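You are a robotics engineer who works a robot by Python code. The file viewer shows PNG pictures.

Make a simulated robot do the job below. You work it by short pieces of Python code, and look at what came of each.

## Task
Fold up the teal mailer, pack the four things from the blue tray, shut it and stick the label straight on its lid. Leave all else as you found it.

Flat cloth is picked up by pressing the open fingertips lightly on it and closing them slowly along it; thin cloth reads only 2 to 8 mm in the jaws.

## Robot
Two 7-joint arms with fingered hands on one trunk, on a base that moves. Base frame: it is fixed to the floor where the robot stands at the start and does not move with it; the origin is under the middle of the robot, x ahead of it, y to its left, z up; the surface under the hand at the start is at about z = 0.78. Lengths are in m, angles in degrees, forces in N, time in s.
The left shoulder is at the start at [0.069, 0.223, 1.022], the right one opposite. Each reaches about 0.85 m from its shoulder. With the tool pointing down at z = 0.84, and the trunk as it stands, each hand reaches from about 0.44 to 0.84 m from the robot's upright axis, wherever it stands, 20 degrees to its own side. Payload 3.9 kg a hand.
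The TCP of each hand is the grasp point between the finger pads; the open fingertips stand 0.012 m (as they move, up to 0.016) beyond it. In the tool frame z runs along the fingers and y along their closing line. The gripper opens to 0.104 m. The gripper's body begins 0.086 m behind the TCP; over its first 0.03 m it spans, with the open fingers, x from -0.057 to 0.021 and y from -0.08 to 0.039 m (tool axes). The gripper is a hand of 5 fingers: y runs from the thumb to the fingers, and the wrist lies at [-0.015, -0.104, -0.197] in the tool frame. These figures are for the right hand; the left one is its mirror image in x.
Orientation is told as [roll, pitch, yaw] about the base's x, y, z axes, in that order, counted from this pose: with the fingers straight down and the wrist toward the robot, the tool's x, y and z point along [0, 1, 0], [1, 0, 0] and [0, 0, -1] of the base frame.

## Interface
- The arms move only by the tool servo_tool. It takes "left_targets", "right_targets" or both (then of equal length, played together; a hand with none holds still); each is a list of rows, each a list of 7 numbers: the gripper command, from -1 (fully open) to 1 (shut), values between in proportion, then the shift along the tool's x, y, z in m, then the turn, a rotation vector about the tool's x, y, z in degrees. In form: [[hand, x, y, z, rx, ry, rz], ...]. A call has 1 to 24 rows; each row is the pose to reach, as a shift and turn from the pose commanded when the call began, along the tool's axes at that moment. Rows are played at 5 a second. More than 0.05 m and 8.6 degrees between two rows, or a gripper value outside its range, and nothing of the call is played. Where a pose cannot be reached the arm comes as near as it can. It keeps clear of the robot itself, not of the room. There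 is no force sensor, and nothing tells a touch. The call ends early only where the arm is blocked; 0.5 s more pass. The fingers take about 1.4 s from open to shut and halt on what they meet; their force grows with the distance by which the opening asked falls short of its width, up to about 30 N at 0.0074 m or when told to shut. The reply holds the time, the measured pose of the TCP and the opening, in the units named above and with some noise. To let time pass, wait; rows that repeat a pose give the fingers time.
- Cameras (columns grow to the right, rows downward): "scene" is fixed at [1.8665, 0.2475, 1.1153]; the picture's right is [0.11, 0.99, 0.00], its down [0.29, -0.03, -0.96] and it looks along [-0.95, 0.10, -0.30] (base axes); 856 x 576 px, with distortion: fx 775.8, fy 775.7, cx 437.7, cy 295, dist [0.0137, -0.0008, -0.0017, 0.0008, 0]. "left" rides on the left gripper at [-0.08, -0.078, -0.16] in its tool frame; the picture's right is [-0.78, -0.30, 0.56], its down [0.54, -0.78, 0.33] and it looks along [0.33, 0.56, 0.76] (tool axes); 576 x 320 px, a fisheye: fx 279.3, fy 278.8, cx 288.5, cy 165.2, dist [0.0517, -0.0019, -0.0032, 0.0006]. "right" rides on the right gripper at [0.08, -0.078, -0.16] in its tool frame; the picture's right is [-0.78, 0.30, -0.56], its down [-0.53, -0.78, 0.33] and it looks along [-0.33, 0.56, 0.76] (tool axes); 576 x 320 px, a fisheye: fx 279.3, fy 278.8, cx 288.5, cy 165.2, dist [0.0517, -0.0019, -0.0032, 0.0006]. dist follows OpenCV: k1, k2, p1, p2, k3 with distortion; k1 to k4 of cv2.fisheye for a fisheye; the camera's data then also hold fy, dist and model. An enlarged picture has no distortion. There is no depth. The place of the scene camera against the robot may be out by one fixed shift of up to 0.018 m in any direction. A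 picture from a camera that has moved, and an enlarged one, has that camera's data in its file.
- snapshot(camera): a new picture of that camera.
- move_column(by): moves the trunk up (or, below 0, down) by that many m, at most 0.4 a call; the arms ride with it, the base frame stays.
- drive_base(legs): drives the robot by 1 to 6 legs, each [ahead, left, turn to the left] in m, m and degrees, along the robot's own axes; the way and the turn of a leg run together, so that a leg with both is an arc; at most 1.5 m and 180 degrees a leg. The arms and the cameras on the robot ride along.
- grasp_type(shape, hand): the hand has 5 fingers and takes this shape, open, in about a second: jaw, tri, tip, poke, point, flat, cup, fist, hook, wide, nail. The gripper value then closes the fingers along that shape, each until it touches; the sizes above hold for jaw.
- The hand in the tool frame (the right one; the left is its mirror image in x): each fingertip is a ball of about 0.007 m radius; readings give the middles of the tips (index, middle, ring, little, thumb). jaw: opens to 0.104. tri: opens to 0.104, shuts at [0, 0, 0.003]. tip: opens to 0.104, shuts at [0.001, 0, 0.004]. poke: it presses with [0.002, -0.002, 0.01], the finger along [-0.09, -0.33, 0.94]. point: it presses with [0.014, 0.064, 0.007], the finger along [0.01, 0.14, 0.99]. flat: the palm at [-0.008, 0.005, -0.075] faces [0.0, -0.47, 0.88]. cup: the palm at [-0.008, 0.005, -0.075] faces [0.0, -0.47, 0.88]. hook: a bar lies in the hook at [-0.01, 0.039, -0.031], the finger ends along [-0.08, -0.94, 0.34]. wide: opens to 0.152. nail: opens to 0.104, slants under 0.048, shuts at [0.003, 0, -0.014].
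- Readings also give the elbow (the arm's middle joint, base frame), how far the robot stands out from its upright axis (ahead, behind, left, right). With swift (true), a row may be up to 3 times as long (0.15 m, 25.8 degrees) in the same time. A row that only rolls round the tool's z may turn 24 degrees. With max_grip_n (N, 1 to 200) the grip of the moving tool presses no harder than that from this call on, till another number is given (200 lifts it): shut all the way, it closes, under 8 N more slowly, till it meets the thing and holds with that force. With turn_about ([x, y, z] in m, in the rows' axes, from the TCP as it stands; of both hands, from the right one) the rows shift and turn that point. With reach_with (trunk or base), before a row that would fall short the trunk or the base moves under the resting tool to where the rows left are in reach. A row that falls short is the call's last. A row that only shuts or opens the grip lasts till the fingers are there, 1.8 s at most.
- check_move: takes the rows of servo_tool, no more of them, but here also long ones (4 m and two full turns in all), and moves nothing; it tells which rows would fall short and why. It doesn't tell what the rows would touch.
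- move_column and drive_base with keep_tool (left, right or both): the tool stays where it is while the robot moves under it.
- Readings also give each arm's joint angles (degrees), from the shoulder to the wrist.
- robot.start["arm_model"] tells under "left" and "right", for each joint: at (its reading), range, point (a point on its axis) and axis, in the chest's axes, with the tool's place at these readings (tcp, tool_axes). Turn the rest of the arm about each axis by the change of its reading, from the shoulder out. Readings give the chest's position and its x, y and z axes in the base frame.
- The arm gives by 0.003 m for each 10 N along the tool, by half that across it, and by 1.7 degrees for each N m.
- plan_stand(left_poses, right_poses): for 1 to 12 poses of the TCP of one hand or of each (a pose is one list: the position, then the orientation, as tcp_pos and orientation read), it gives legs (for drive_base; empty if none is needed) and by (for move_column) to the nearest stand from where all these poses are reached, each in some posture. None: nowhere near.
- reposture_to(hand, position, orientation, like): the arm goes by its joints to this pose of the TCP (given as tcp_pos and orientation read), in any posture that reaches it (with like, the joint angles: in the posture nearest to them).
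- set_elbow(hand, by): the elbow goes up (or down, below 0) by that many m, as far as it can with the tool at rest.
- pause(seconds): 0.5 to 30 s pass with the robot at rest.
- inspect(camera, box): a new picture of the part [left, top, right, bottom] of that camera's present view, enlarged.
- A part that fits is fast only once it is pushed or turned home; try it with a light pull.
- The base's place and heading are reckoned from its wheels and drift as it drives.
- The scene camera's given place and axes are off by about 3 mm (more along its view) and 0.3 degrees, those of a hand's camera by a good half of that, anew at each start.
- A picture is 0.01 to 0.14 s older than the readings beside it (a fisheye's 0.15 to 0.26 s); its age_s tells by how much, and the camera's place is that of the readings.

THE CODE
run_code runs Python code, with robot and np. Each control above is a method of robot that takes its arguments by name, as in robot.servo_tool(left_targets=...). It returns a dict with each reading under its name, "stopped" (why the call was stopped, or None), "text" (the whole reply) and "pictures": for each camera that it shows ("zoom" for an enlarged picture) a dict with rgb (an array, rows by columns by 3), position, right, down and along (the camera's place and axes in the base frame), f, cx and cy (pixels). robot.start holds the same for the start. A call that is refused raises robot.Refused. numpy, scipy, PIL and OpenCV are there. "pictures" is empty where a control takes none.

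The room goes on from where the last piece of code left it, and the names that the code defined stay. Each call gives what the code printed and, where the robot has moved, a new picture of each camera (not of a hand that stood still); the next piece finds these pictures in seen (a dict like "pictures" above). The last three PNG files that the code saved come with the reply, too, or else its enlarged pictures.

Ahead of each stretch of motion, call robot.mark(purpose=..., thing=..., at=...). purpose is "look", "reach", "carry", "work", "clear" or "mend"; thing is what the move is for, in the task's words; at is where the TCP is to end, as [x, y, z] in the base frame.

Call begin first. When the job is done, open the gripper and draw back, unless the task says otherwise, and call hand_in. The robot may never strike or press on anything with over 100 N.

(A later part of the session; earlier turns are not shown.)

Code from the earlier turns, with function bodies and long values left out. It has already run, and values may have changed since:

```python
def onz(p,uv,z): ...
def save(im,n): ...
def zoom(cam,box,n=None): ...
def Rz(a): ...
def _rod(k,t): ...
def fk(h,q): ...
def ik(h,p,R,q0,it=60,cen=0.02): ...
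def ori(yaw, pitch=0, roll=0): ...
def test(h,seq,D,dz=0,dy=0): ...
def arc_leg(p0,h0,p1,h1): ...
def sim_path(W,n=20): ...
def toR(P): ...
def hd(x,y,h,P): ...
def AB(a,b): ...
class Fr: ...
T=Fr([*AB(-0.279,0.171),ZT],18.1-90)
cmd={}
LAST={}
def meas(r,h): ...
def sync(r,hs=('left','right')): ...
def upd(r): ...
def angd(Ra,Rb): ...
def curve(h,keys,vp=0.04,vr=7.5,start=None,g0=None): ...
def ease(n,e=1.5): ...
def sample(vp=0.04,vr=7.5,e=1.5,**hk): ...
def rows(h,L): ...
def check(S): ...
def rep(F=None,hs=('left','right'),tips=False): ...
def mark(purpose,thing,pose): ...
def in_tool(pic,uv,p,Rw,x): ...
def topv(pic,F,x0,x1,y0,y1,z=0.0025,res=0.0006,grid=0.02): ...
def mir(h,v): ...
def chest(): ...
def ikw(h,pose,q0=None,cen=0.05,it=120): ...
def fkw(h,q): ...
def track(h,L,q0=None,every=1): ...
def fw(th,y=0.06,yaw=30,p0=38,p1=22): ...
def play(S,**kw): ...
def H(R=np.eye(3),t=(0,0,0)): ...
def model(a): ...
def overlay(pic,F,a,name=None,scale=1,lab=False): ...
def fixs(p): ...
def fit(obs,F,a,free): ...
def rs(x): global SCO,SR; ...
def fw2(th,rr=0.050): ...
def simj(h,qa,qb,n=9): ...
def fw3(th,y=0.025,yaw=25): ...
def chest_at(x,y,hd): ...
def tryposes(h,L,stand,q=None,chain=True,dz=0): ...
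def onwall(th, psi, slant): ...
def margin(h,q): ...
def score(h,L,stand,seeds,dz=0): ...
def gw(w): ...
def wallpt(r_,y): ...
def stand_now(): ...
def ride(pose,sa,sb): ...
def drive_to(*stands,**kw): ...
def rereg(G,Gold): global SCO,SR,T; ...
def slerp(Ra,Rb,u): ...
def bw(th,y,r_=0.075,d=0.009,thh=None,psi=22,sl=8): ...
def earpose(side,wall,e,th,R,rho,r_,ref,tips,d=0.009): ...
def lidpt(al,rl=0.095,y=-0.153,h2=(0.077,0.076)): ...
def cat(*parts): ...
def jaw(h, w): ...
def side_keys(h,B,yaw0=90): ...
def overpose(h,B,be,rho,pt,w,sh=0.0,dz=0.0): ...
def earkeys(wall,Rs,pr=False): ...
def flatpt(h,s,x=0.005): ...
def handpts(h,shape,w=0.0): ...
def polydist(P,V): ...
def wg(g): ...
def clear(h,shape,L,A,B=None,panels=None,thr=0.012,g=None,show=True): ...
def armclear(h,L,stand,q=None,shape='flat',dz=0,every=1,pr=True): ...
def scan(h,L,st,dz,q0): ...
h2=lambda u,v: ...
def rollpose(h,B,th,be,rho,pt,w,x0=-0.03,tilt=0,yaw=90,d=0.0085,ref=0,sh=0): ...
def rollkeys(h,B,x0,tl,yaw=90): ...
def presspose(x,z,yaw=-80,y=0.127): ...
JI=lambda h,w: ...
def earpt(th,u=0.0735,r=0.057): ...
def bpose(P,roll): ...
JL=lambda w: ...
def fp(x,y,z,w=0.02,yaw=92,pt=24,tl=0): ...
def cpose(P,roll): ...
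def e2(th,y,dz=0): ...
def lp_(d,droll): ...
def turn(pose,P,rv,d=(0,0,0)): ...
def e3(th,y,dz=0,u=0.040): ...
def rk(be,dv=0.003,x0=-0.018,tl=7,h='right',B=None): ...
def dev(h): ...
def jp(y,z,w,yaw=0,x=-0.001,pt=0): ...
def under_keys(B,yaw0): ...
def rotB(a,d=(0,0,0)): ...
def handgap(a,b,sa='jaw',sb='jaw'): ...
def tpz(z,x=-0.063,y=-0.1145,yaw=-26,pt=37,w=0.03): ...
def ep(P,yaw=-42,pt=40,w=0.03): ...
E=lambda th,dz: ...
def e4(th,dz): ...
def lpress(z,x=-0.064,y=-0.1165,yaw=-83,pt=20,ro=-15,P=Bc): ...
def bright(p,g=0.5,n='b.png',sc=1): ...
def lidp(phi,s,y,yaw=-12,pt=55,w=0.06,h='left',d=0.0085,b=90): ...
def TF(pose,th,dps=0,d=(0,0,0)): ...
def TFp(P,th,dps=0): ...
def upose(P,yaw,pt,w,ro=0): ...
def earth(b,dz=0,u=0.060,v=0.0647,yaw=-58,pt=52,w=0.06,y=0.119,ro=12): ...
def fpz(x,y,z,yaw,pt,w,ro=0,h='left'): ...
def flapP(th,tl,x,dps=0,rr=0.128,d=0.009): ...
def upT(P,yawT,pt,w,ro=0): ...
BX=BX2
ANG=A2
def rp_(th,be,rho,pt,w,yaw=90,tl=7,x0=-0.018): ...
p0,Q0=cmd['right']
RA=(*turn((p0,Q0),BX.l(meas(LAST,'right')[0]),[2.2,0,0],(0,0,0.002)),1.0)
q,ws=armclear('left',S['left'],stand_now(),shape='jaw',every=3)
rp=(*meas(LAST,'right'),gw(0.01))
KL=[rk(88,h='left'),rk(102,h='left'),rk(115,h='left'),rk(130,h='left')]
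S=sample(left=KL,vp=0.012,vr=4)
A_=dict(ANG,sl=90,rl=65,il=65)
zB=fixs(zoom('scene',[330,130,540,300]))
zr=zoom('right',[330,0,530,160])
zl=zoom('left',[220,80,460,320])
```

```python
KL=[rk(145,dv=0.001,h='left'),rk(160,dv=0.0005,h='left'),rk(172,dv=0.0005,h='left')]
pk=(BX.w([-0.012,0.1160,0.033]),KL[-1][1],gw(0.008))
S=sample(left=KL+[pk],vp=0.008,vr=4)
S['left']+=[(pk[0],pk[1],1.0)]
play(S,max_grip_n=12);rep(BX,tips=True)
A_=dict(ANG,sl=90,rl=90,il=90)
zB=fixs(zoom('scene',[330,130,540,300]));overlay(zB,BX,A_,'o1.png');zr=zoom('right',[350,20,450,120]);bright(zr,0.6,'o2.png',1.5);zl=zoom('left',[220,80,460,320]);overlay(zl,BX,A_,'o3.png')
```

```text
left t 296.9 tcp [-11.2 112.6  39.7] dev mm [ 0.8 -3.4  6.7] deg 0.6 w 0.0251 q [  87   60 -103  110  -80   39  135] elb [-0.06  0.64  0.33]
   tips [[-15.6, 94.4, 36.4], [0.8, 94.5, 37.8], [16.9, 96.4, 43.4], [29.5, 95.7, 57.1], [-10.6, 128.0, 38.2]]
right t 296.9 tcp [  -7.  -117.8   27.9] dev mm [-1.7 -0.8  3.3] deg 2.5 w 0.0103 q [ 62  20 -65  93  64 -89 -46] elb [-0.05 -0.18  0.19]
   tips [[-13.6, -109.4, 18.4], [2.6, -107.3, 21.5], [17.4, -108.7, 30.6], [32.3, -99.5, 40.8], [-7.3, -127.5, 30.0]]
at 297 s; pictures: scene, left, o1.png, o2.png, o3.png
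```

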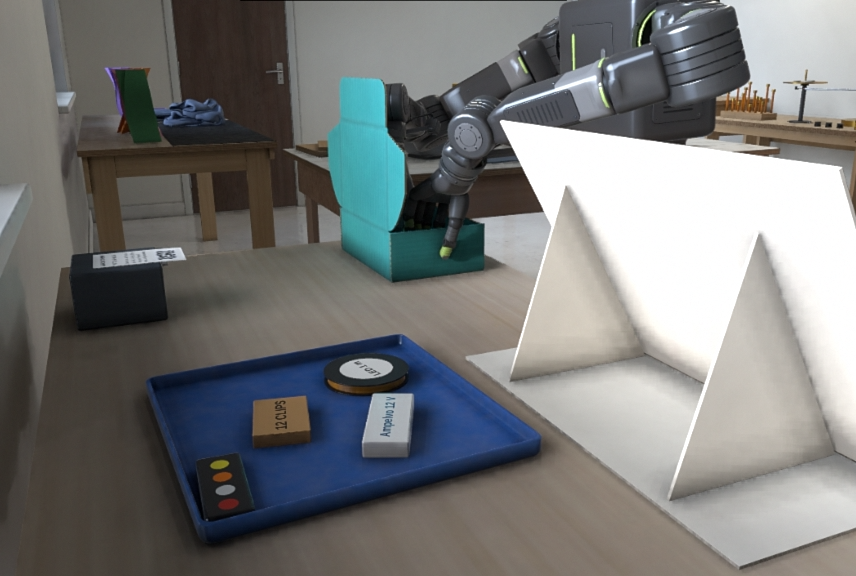

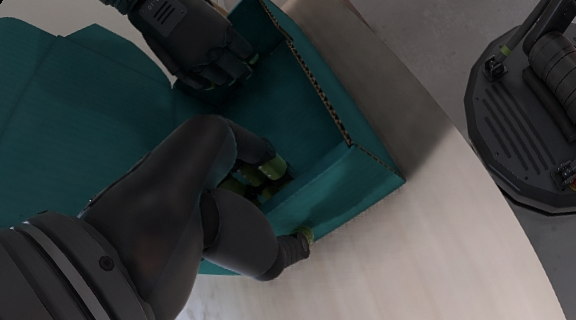

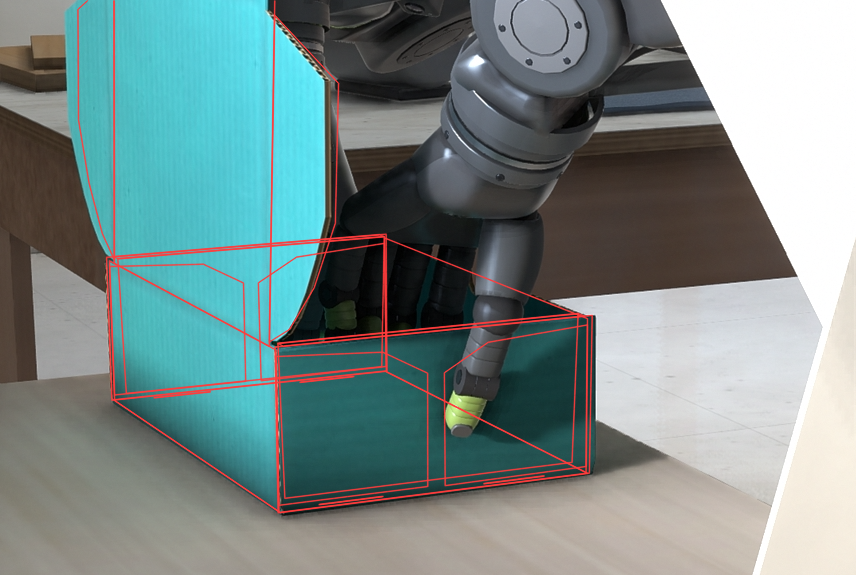

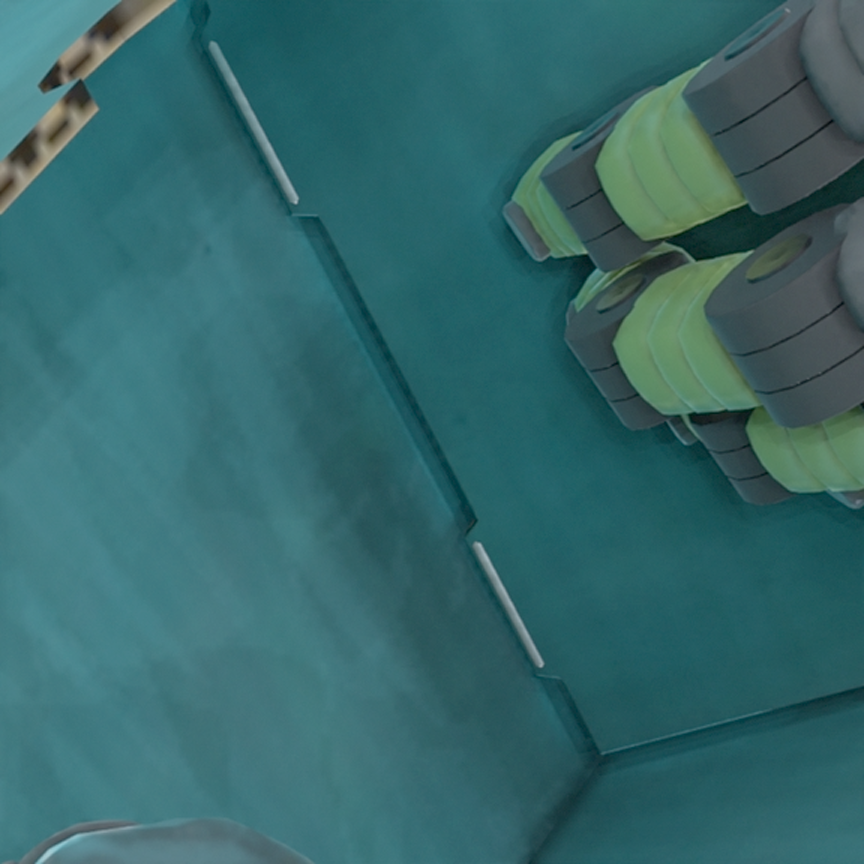

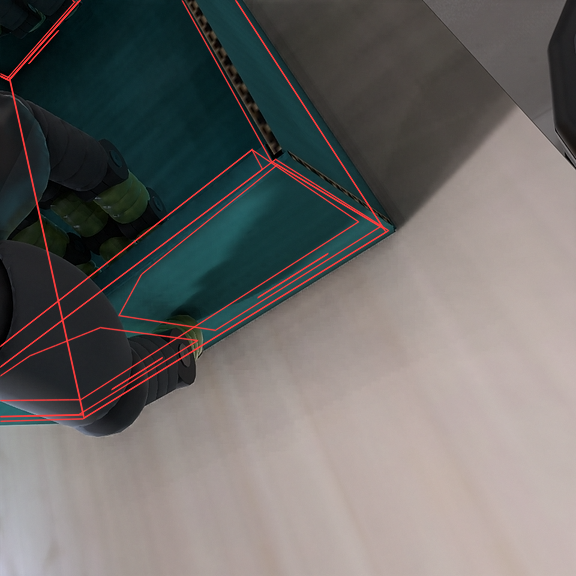

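```python
pk=(BX.w([-0.012,0.1160,0.0415]),pk[1],1.0)
S=sample(left=[pk],vp=0.004)
play(S,max_grip_n=16);rep(BX,tips=True)
zr=zoom('right',[350,20,450,120]);bright(zr,0.6,'o2.png',1.5);zB=fixs(zoom('scene',[330,130,540,300]));overlay(zB,BX,A_,'o1.png')
```

```text
left t 298.0 tcp [-10.3 113.5  40.9] dev mm [ 1.7 -2.5 -0.6] deg 0.1 w 0.0222 q [  88   60 -103  110  -80   40  136] elb [-0.07  0.64  0.33]
   tips [[-16.3, 96.0, 37.4], [0.8, 96.1, 39.4], [17.8, 97.4, 44.3], [30.9, 97.2, 57.5], [-9.6, 129.4, 38.2]]
right t 298.0 tcp [  -6.9 -117.4   27.9] dev mm [-1.6 -0.4  3.3] deg 2.4 w 0.0103 q [ 62  20 -65  93  64 -89 -46] elb [-0.05 -0.18  0.19]
   tips [[-13.5, -109.1, 18.4], [2.7, -106.9, 21.4], [17.5, -108.2, 30.5], [32.4, -99.0, 40.6], [-7.1, -127.1, 30.0]]
at 298 s; pictures: scene, o2.png, o1.png
```

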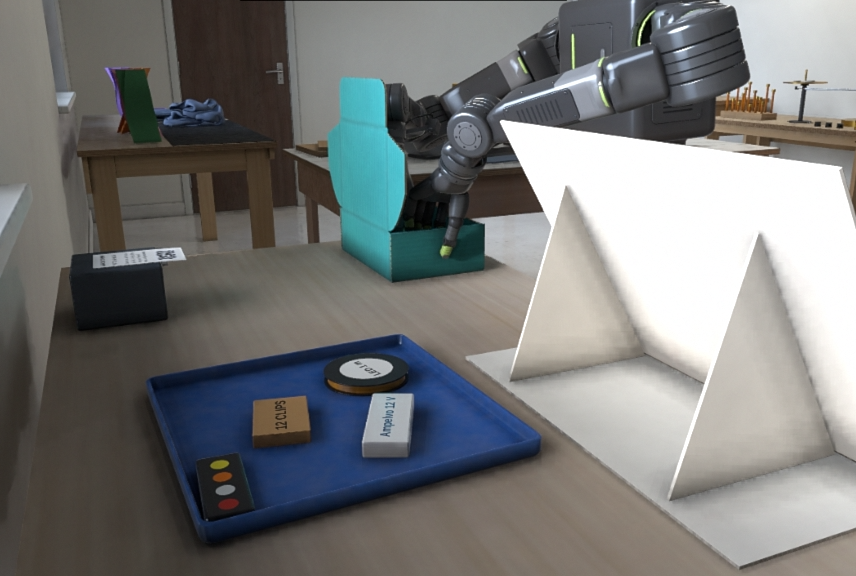

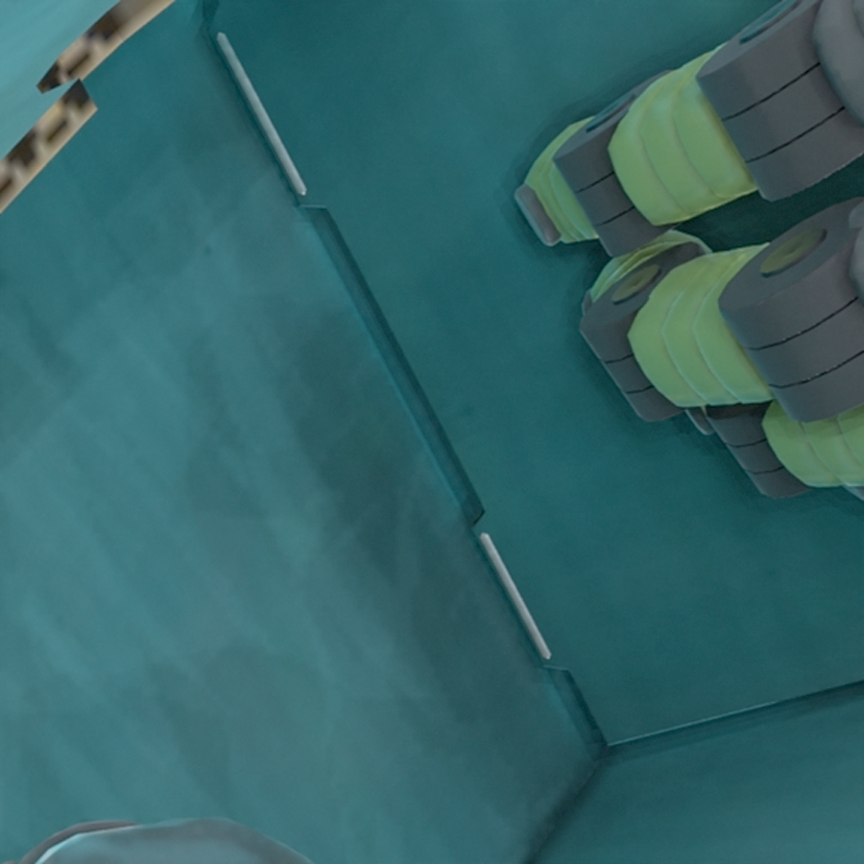

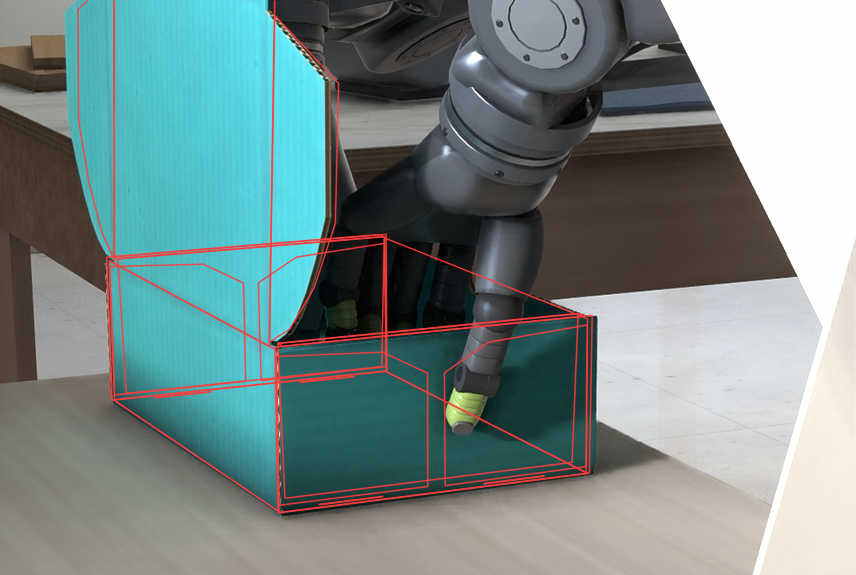

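```python
pk=(BX.w([-0.012,0.1170,0.0445]),pk[1],1.0)
S=sample(left=[pk],vp=0.002)
play(S,max_grip_n=24);rep(BX,tips=True)
zr=zoom('right',[350,20,450,120]);bright(zr,0.6,'o2.png',1.5);zB=fixs(zoom('scene',[330,130,540,300]));overlay(zB,BX,A_,'o1.png')
```

```text
left t 298.8 tcp [-11.1 115.3  42.1] dev mm [ 0.9 -1.7 -2.4] deg 0.1 w 0.0182 q [  88   61 -103  110  -79   40  135] elb [-0.07  0.64  0.33]
   tips [[-17.5, 99.5, 37.4], [-0.4, 99.1, 40.5], [15.8, 99.8, 45.2], [30.4, 101.7, 59.7], [-11.0, 129.9, 39.8]]
right t 298.8 tcp [  -6.6 -115.8   28.4] dev mm [-1.3  1.2  3.8] deg 2.5 w 0.0103 q [ 62  20 -65  93  64 -89 -46] elb [-0.05 -0.18  0.19]
   tips [[-13.3, -107.4, 19.0], [3.0, -105.3, 22.0], [17.8, -106.6, 31.0], [32.7, -97.4, 41.1], [-6.8, -125.5, 30.5]]
at 299 s; pictures: scene, left, o2.png, o1.png
```

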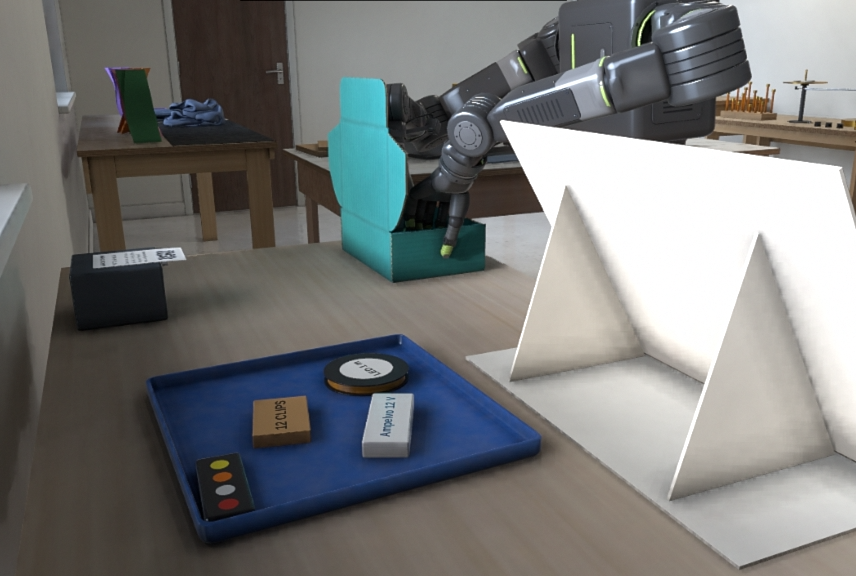

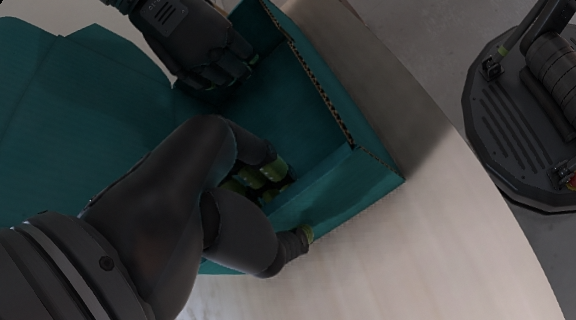

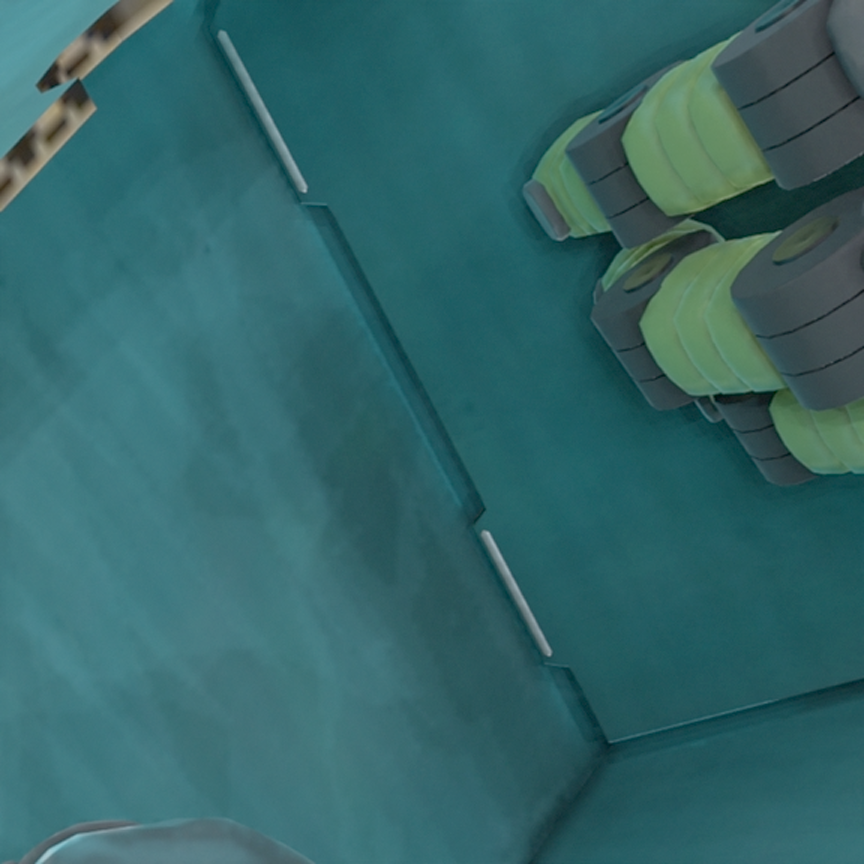

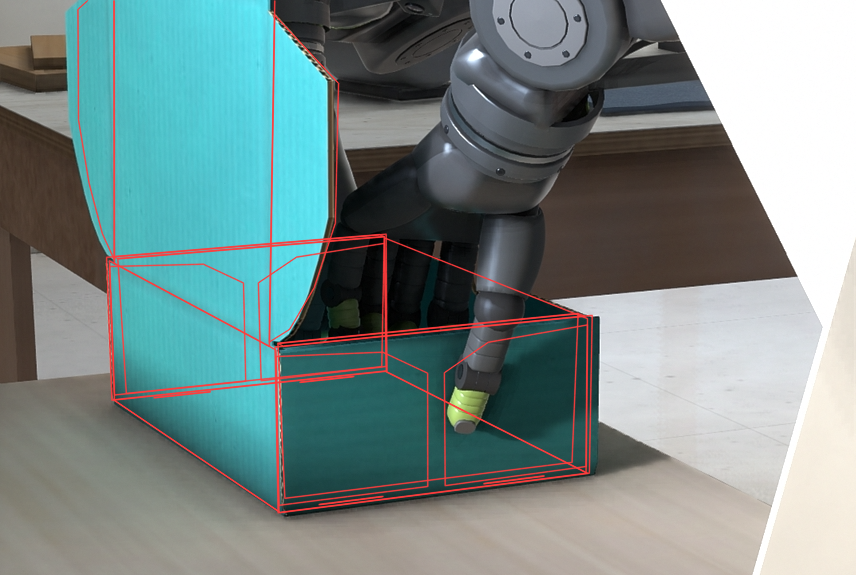

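```python
for nm,uv in (('tabF tip a',(298,206)),('tabF bead a',(305,190)),('tabF bead b',(222,33)),('tabB tip',(473,523)),('tabB bead a',(487,533)),('tabB bead b',(548,654)),('corner',(609,743)),('edge',(326,206)),('edge2',(485,511)),('basecorner',(530,864))):
    u=np.array(uv)/1.5
    print(nm,[(BX.l(onz(zr,u,T.o[2]+z))*1000).round(1).tolist() for z in (0.0025,0.005)])
zl=zoom('left',[320,115,400,195]);bright(zl,0.6,'o1.png',1.3);overlay(dict(zl,rgb=bright(zl,0.6,'x.png')),BX,A_,'o2.png',1.3)
z2=fixs(zoom('scene',[380,215,410,245]));bright(z2,0.6,'o3.png')
```

```text
tabF tip a [[-29.2, 95.6, 2.5], [-30.2, 92.6, 5.0]]
tabF bead a [[-30.0, 98.2, 2.5], [-31.0, 95.2, 5.0]]
tabF bead b [[-54.8, 97.9, 2.5], [-55.4, 94.9, 5.0]]
tabB tip [[28.4, 97.4, 2.5], [26.6, 94.4, 5.0]]
tabB bead a [[31.6, 99.0, 2.5], [29.9, 96.0, 5.0]]
tabB bead b [[55.8, 98.7, 2.5], [53.7, 95.7, 5.0]]
corner [[77.5, 101.8, 2.5], [75.1, 98.7, 5.0]]
edge [[-25.9, 100.4, 2.5], [-26.9, 97.4, 5.0]]
edge2 [[28.8, 100.8, 2.5], [27.0, 97.8, 5.0]]
basecorner [[78.8, 73.6, 2.5], [76.4, 70.9, 5.0]]
at 299 s; pictures: x.png, o2.png, o3.png
```

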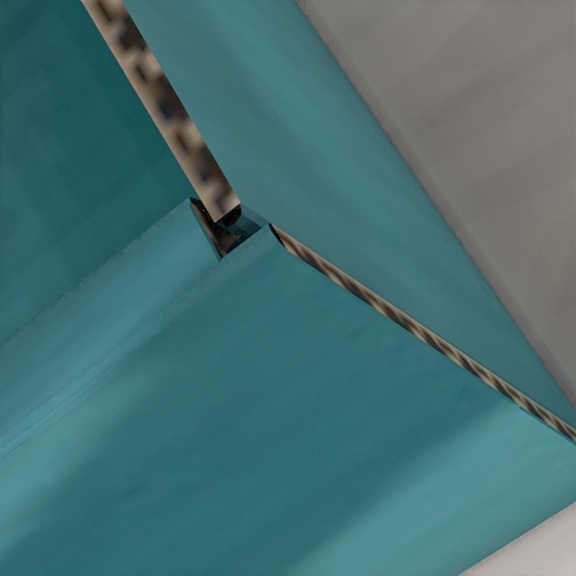

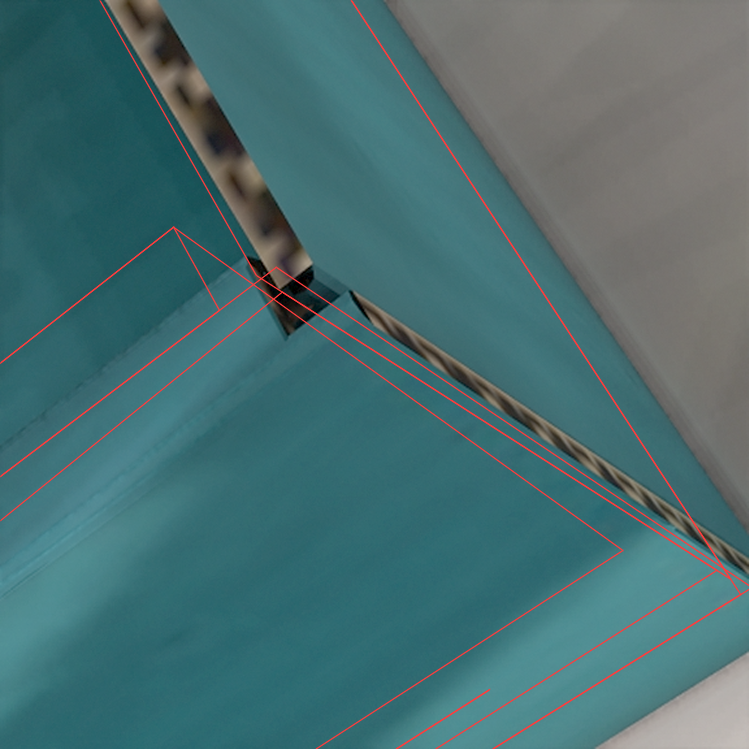

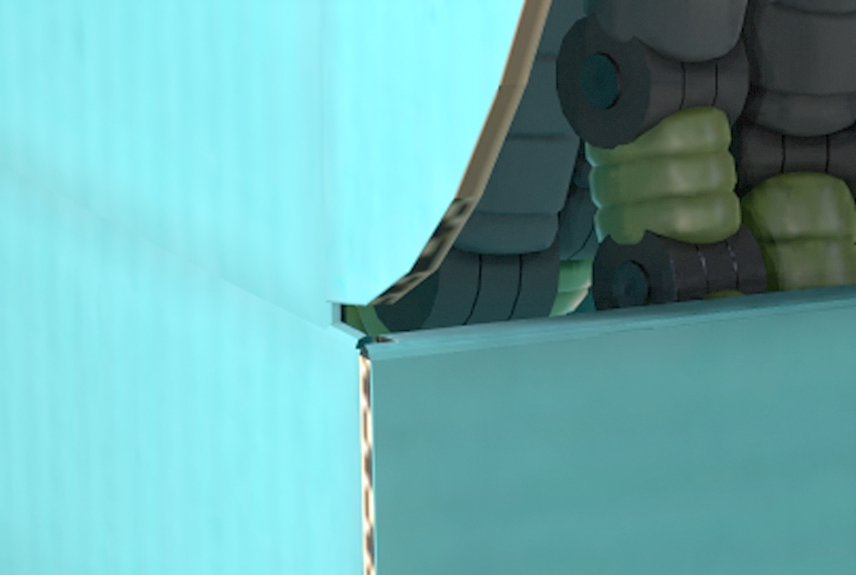

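```python
pk=(*turn((BX.w([-0.012,0.1165,0.0435]),pk[1]),[0,0.125,0.040],[-9,0,0]),1.0)
S=sample(left=[pk],vp=0.002,vr=3)
play(S,max_grip_n=200);rep(BX,tips=True)
zr=zoom('right',[350,20,450,120]);bright(zr,0.6,'o2.png',1.5);zB=fixs(zoom('scene',[330,130,540,300]));overlay(zB,BX,A_,'o1.png')
```

```text
left t 300.0 tcp [-11.4 117.8  43.1] dev mm [ 0.6  0.6 -1.7] deg 0.6 w 0.0093 q [ 81  64 -98 109 -67  36 120] elb [-0.09  0.66  0.32]
   tips [[-13.0, 109.2, 41.5], [-0.3, 109.0, 43.2], [16.3, 108.0, 48.6], [30.4, 109.5, 61.8], [-9.3, 127.4, 40.5]]
right t 300.0 tcp [  -7.1 -117.1   28.7] dev mm [-1.7 -0.   4.1] deg 2.5 w 0.0103 q [ 62  20 -65  93  64 -89 -46] elb [-0.05 -0.18  0.2 ]
   tips [[-13.7, -108.6, 19.3], [2.5, -106.5, 22.3], [17.3, -107.9, 31.3], [32.3, -98.7, 41.5], [-7.3, -126.8, 30.8]]
at 300 s; pictures: scene, left, o2.png, o1.png
```

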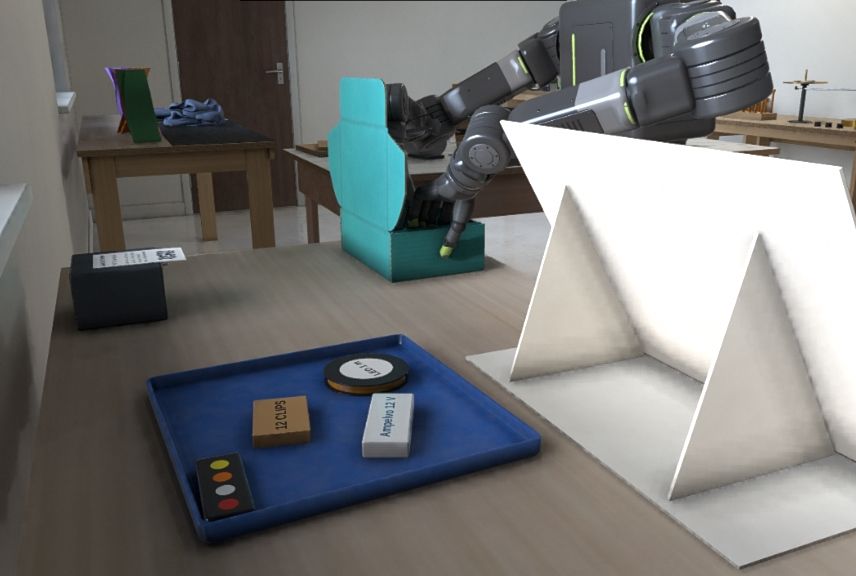

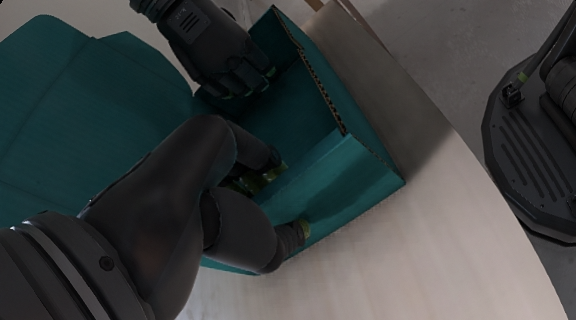

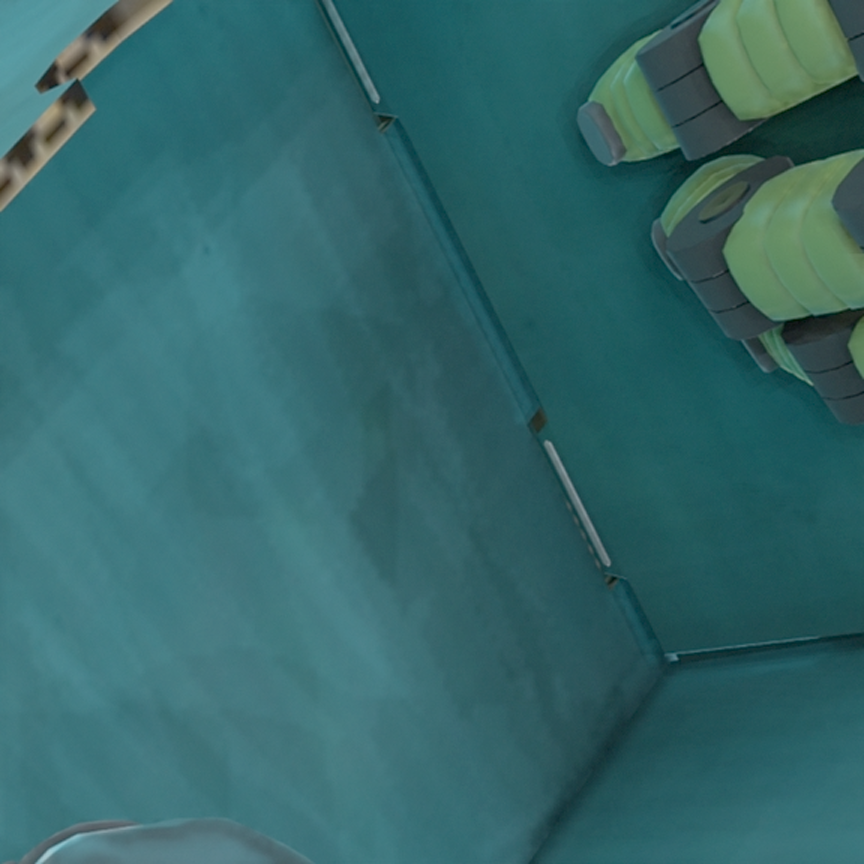

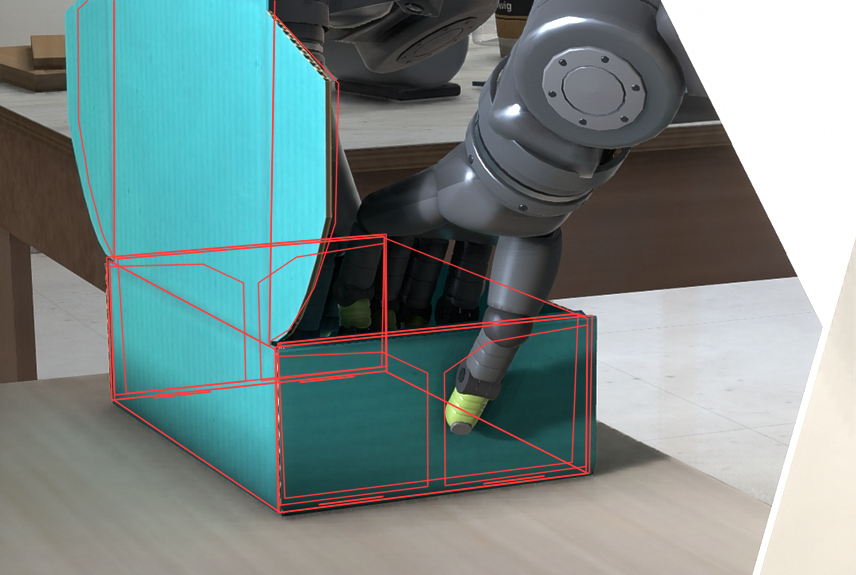

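```python
zr0=zoom('right',[375,10,445,110])
pk2=(*turn(pk[:2],[0,0.125,0.040],[9,0,0],(0,0.0008,-0.008)),1.0)
S=sample(left=[pk2],vp=0.003,vr=3)
play(S,max_grip_n=20);rep(BX,tips=True)
zr=zoom('right',[375,10,445,110]);save(np.hstack([(255*(z['rgb']/255.)**0.6).astype(np.uint8) for z in (zr0,zr)]),'o2.png');zB=fixs(zoom('scene',[330,130,540,300]));overlay(zB,BX,A_,'o1.png')
```

```text
left t 301.1 tcp [-10.4 119.   42. ] dev mm [1.6 1.7 6.5] deg 0.6 w 0.0092 q [  87   61 -102  110  -79   40  134] elb [-0.07  0.64  0.33]
   tips [[-16.3, 111.1, 38.4], [0.8, 110.2, 41.0], [16.3, 110.2, 47.3], [30.4, 109.8, 60.5], [-10.5, 129.6, 39.9]]
right t 301.1 tcp [  -7.2 -117.1   28.7] dev mm [-1.9 -0.1  4.1] deg 2.6 w 0.0103 q [ 62  20 -65  93  64 -89 -46] elb [-0.05 -0.18  0.2 ]
   tips [[-13.8, -108.7, 19.3], [2.4, -106.6, 22.3], [17.2, -108.0, 31.3], [32.2, -98.8, 41.5], [-6.9, -127.8, 31.1]]
at 301 s; pictures: scene, left, o2.png, o1.png
```

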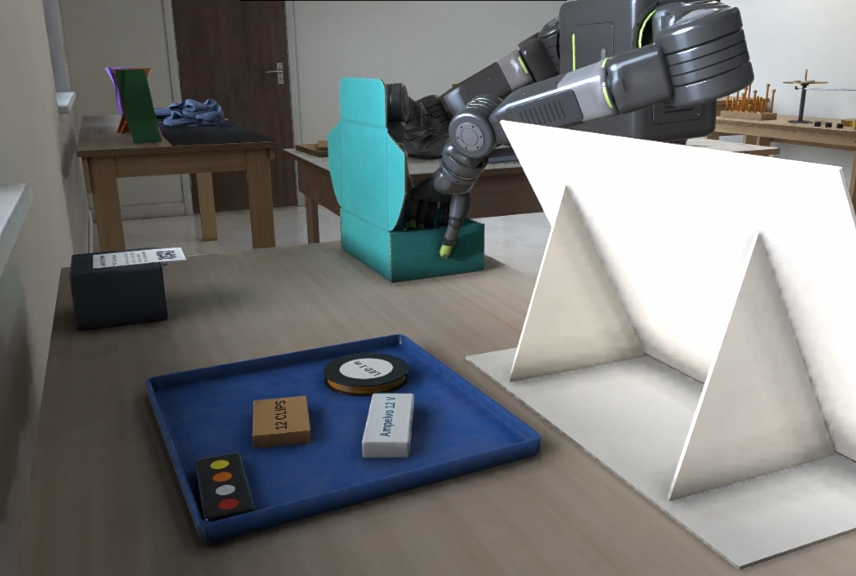

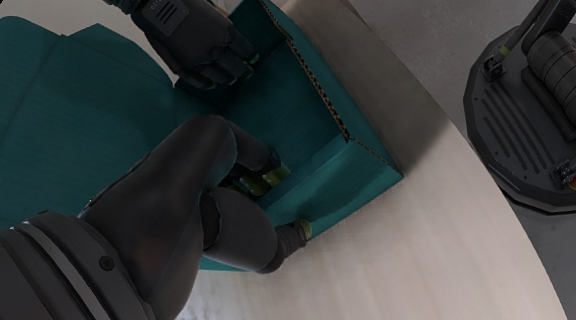

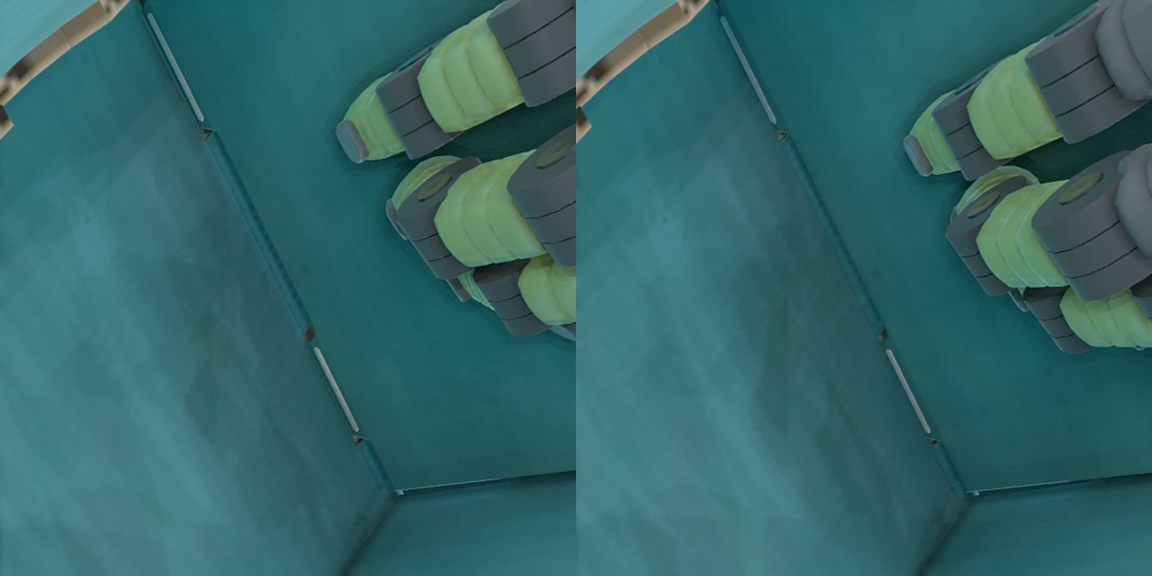

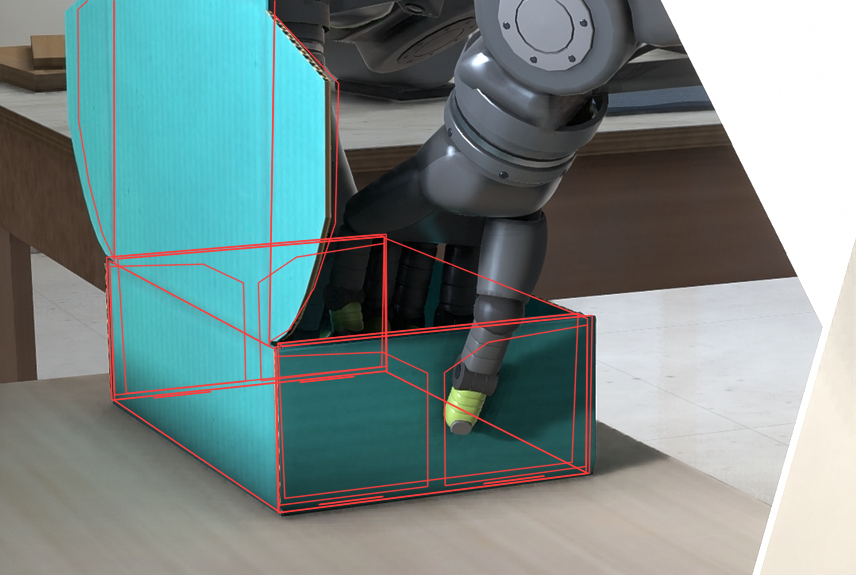

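```python
zr0=zr
pk3=(*turn(pk2[:2],[0,0.125,0.040],[7,0,0],(0,0.0003,-0.0035)),1.0)
S=sample(left=[pk3],vp=0.003,vr=3)
play(S,max_grip_n=24);rep(BX,tips=True)
zr=zoom('right',[375,10,445,110]);save(np.hstack([(255*(z['rgb']/255.)**0.6).astype(np.uint8) for z in (zr0,zr)]),'o2.png');zB=fixs(zoom('scene',[330,130,540,300]));overlay(zB,BX,A_,'o1.png')
```

```text
left t 302.4 tcp [-10.8 117.7  40.3] dev mm [ 1.2 -0.5  9.2] deg 0.8 w 0.0093 q [  90   57 -104  111  -87   44  144] elb [-0.05  0.63  0.33]
   tips [[-14.1, 110.4, 35.5], [0.3, 109.1, 38.3], [15.8, 108.4, 44.6], [29.9, 106.4, 57.7], [-9.9, 128.6, 38.9]]
right t 302.4 tcp [  -7.5 -117.2   28.7] dev mm [-2.1 -0.2  4.1] deg 2.6 w 0.0103 q [ 62  20 -65  93  64 -89 -46] elb [-0.05 -0.18  0.2 ]
   tips [[-14.1, -108.8, 19.3], [2.6, -107.1, 22.8], [17.0, -108.1, 31.3], [31.9, -99.0, 41.6], [-7.2, -128.0, 31.1]]
at 302 s; pictures: scene, left, o2.png, o1.png
```

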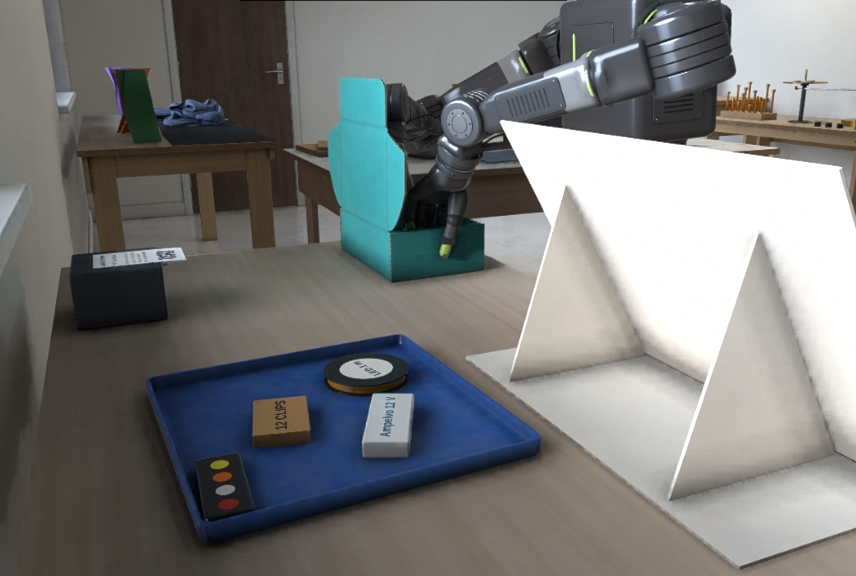

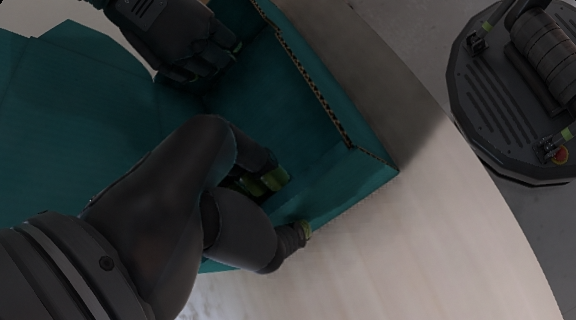

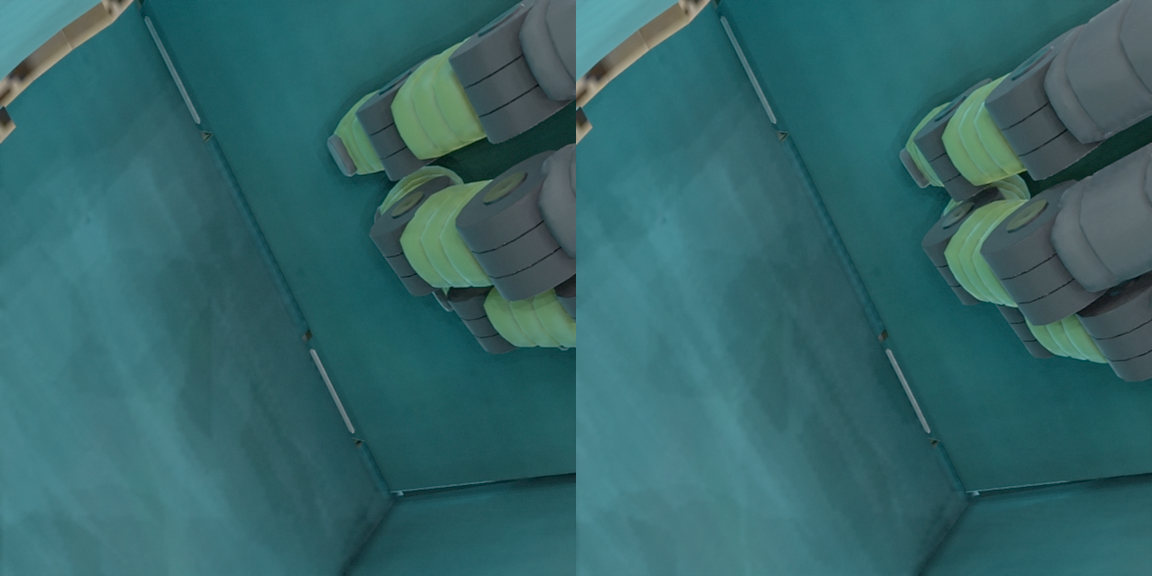

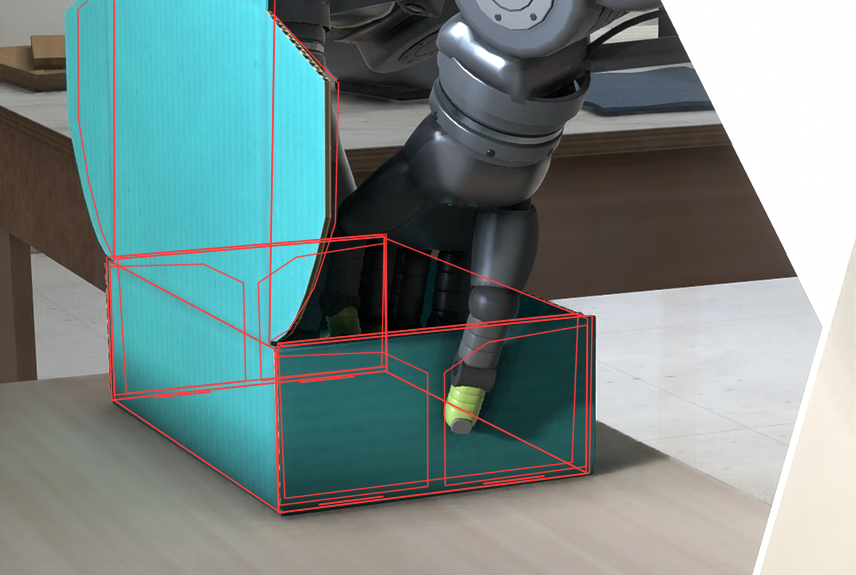

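```python
ANG=dict(ANG,sl=90,rl=88,il=92,lid=0,dl=0)
print((BX.R.T@cmd['right'][1]).round(2))
def tpr(z,x=-0.061,y=0.1145,yaw=26,pt=43,w=0.03): return (*BX.pose([x,y,z],ori(yaw,pt),jaw('right',w)[0]),gw(w))
pr_,Qr=meas(LAST,'right');pin=BX.l(pr_)
K=[(*turn((pr_,Qr),pin,[6,0,0],(0,0,0.002)),gw(0.028)),(*turn((pr_,Qr),pin,[16,0,0],(-0.004,0.001,0.035)),gw(0.034)),(*turn((pr_,Qr),pin,[24,0,-12],(-0.015,0.006,0.078)),gw(0.034)),
   tpr(0.135,-0.06,-0.03,55,22,0.032),tpr(0.125,-0.066,0.07,32,38),tpr(0.102,-0.065,0.107,27,42),tpr(0.086)]
lp=(*meas(LAST,'left'),gw(0.009))
S=cat(dict(right=K[:1],vp=0.01),dict(right=K[1:],vp=0.04))
print(len(S['right']),[handgap(lp,k)[0] for k in S['right']]);clear('right','jaw',S['right'],ANG,thr=0.006)
armclear('right',S['right'],stand_now(),shape='jaw',every=3);check(S)
```

```text
[[-0.98 -0.11  0.17]
 [-0.18  0.88 -0.43]
 [-0.1  -0.45 -0.88]]
18 [118, 123, 122, 122, 127, 139, 140, 138, 133, 126, 115, 101, 82, 58, 36, 18, 10, 11]
  0 ['efr-fing -1', 'ebr-fing 1', 'sr-fing 0', 'rr-thumb 1', 'ir-fing -6']
  1 ['ir-fing 1']
  2 ['ir-fing 4']
  17 ['efl-fing 6', 'sl-fing 1', 'rl-fing 0', 'il-fing 0']
  0 [ 63.  20. -66.  91.  65. -89. -46.] err 0.000 m 26 elb [-0.05 -0.18  0.2 ] wr [0.13 0.06 0.25] sign 499 table 177
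  3 [ 62.  25. -63.  95.  71. -83. -48.] err 0.000 m 32 elb [-0.07 -0.2   0.2 ] wr [0.12 0.03 0.26] sign 507 table 197
  6 [ 60.  32. -54. 105.  78. -76. -34.] err 0.000 m 38 elb [-0.09 -0.24  0.2 ] wr [ 0.09 -0.02  0.31] sign 513 table 252
  9 [ 50.  37. -50. 122.  67. -64.  -9.] err 0.000 m 22 elb [-0.13 -0.26  0.17] wr [ 0.02 -0.03  0.29] sign 494 table 239
  12 [ 37.  29. -51. 133.  33. -61.  18.] err 0.000 m 10 elb [-0.16 -0.22  0.11] wr [-0.05  0.02  0.26] sign 449 table 999
  15 [ 19.   7. -61. 127. -18. -59.  31.] err 0.000 m 17 elb [-0.23 -0.09  0.04] wr [-0.12  0.14  0.2 ] sign 360 table 999
  17 [ 11.   1. -64. 115. -38. -49.  41.] err 0.000 m 24 elb [-0.27 -0.05  0.03] wr [-0.13  0.19  0.15] sign 320 table 999
check(18 rows): every row is in reach
at 302 s; pictures: scene
```

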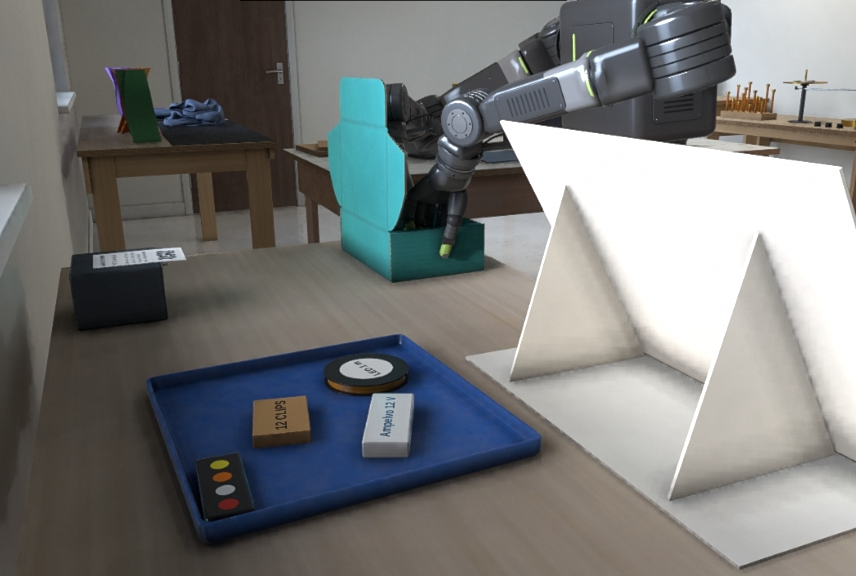

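```python
K[-1]=tpr(0.089,-0.060,0.1155)
S=cat(dict(right=K[:1],left=[(pk3[0]+np.array([0,0,0.005]),pk3[1],1.0)],vp=0.01),dict(right=K[1:],vp=0.04))
mark('reach','top of the left wall of the mailer',K[-1])
play(S);rep(BX,tips=True)
zB=fixs(zoom('scene',[330,130,540,300]));overlay(zB,BX,ANG,'o1.png');zl=zoom('left',[180,0,460,240]);overlay(zl,BX,ANG,'o2.png')
```

```text
left t 307.0 tcp [-10.7 117.   40.2] dev mm [ 1.3 -1.2  4.1] deg 0.8 w 0.0086 q [  90   57 -104  111  -87   45  144] elb [-0.05  0.63  0.34]
   tips [[-14.6, 108.7, 35.8], [0.3, 106.9, 39.5], [16.0, 107.7, 44.5], [28.7, 105.7, 57.2], [-9.1, 127.8, 39.8]]
right t 307.0 tcp [-86.4 117.3  77.1] dev mm [-4.6  0.2  0.2] deg 0.4 w 0.0293 q [  6  -1 -61 116 -37 -46  34] elb [-0.29 -0.04  0.02]
   tips [[-72.3, 131.0, 88.9], [-64.3, 116.1, 89.3], [-59.5, 100.7, 92.4], [-57.7, 83.0, 103.1], [-99.6, 110.8, 59.5]]
at 307 s; pictures: scene, right, o1.png, o2.png
```

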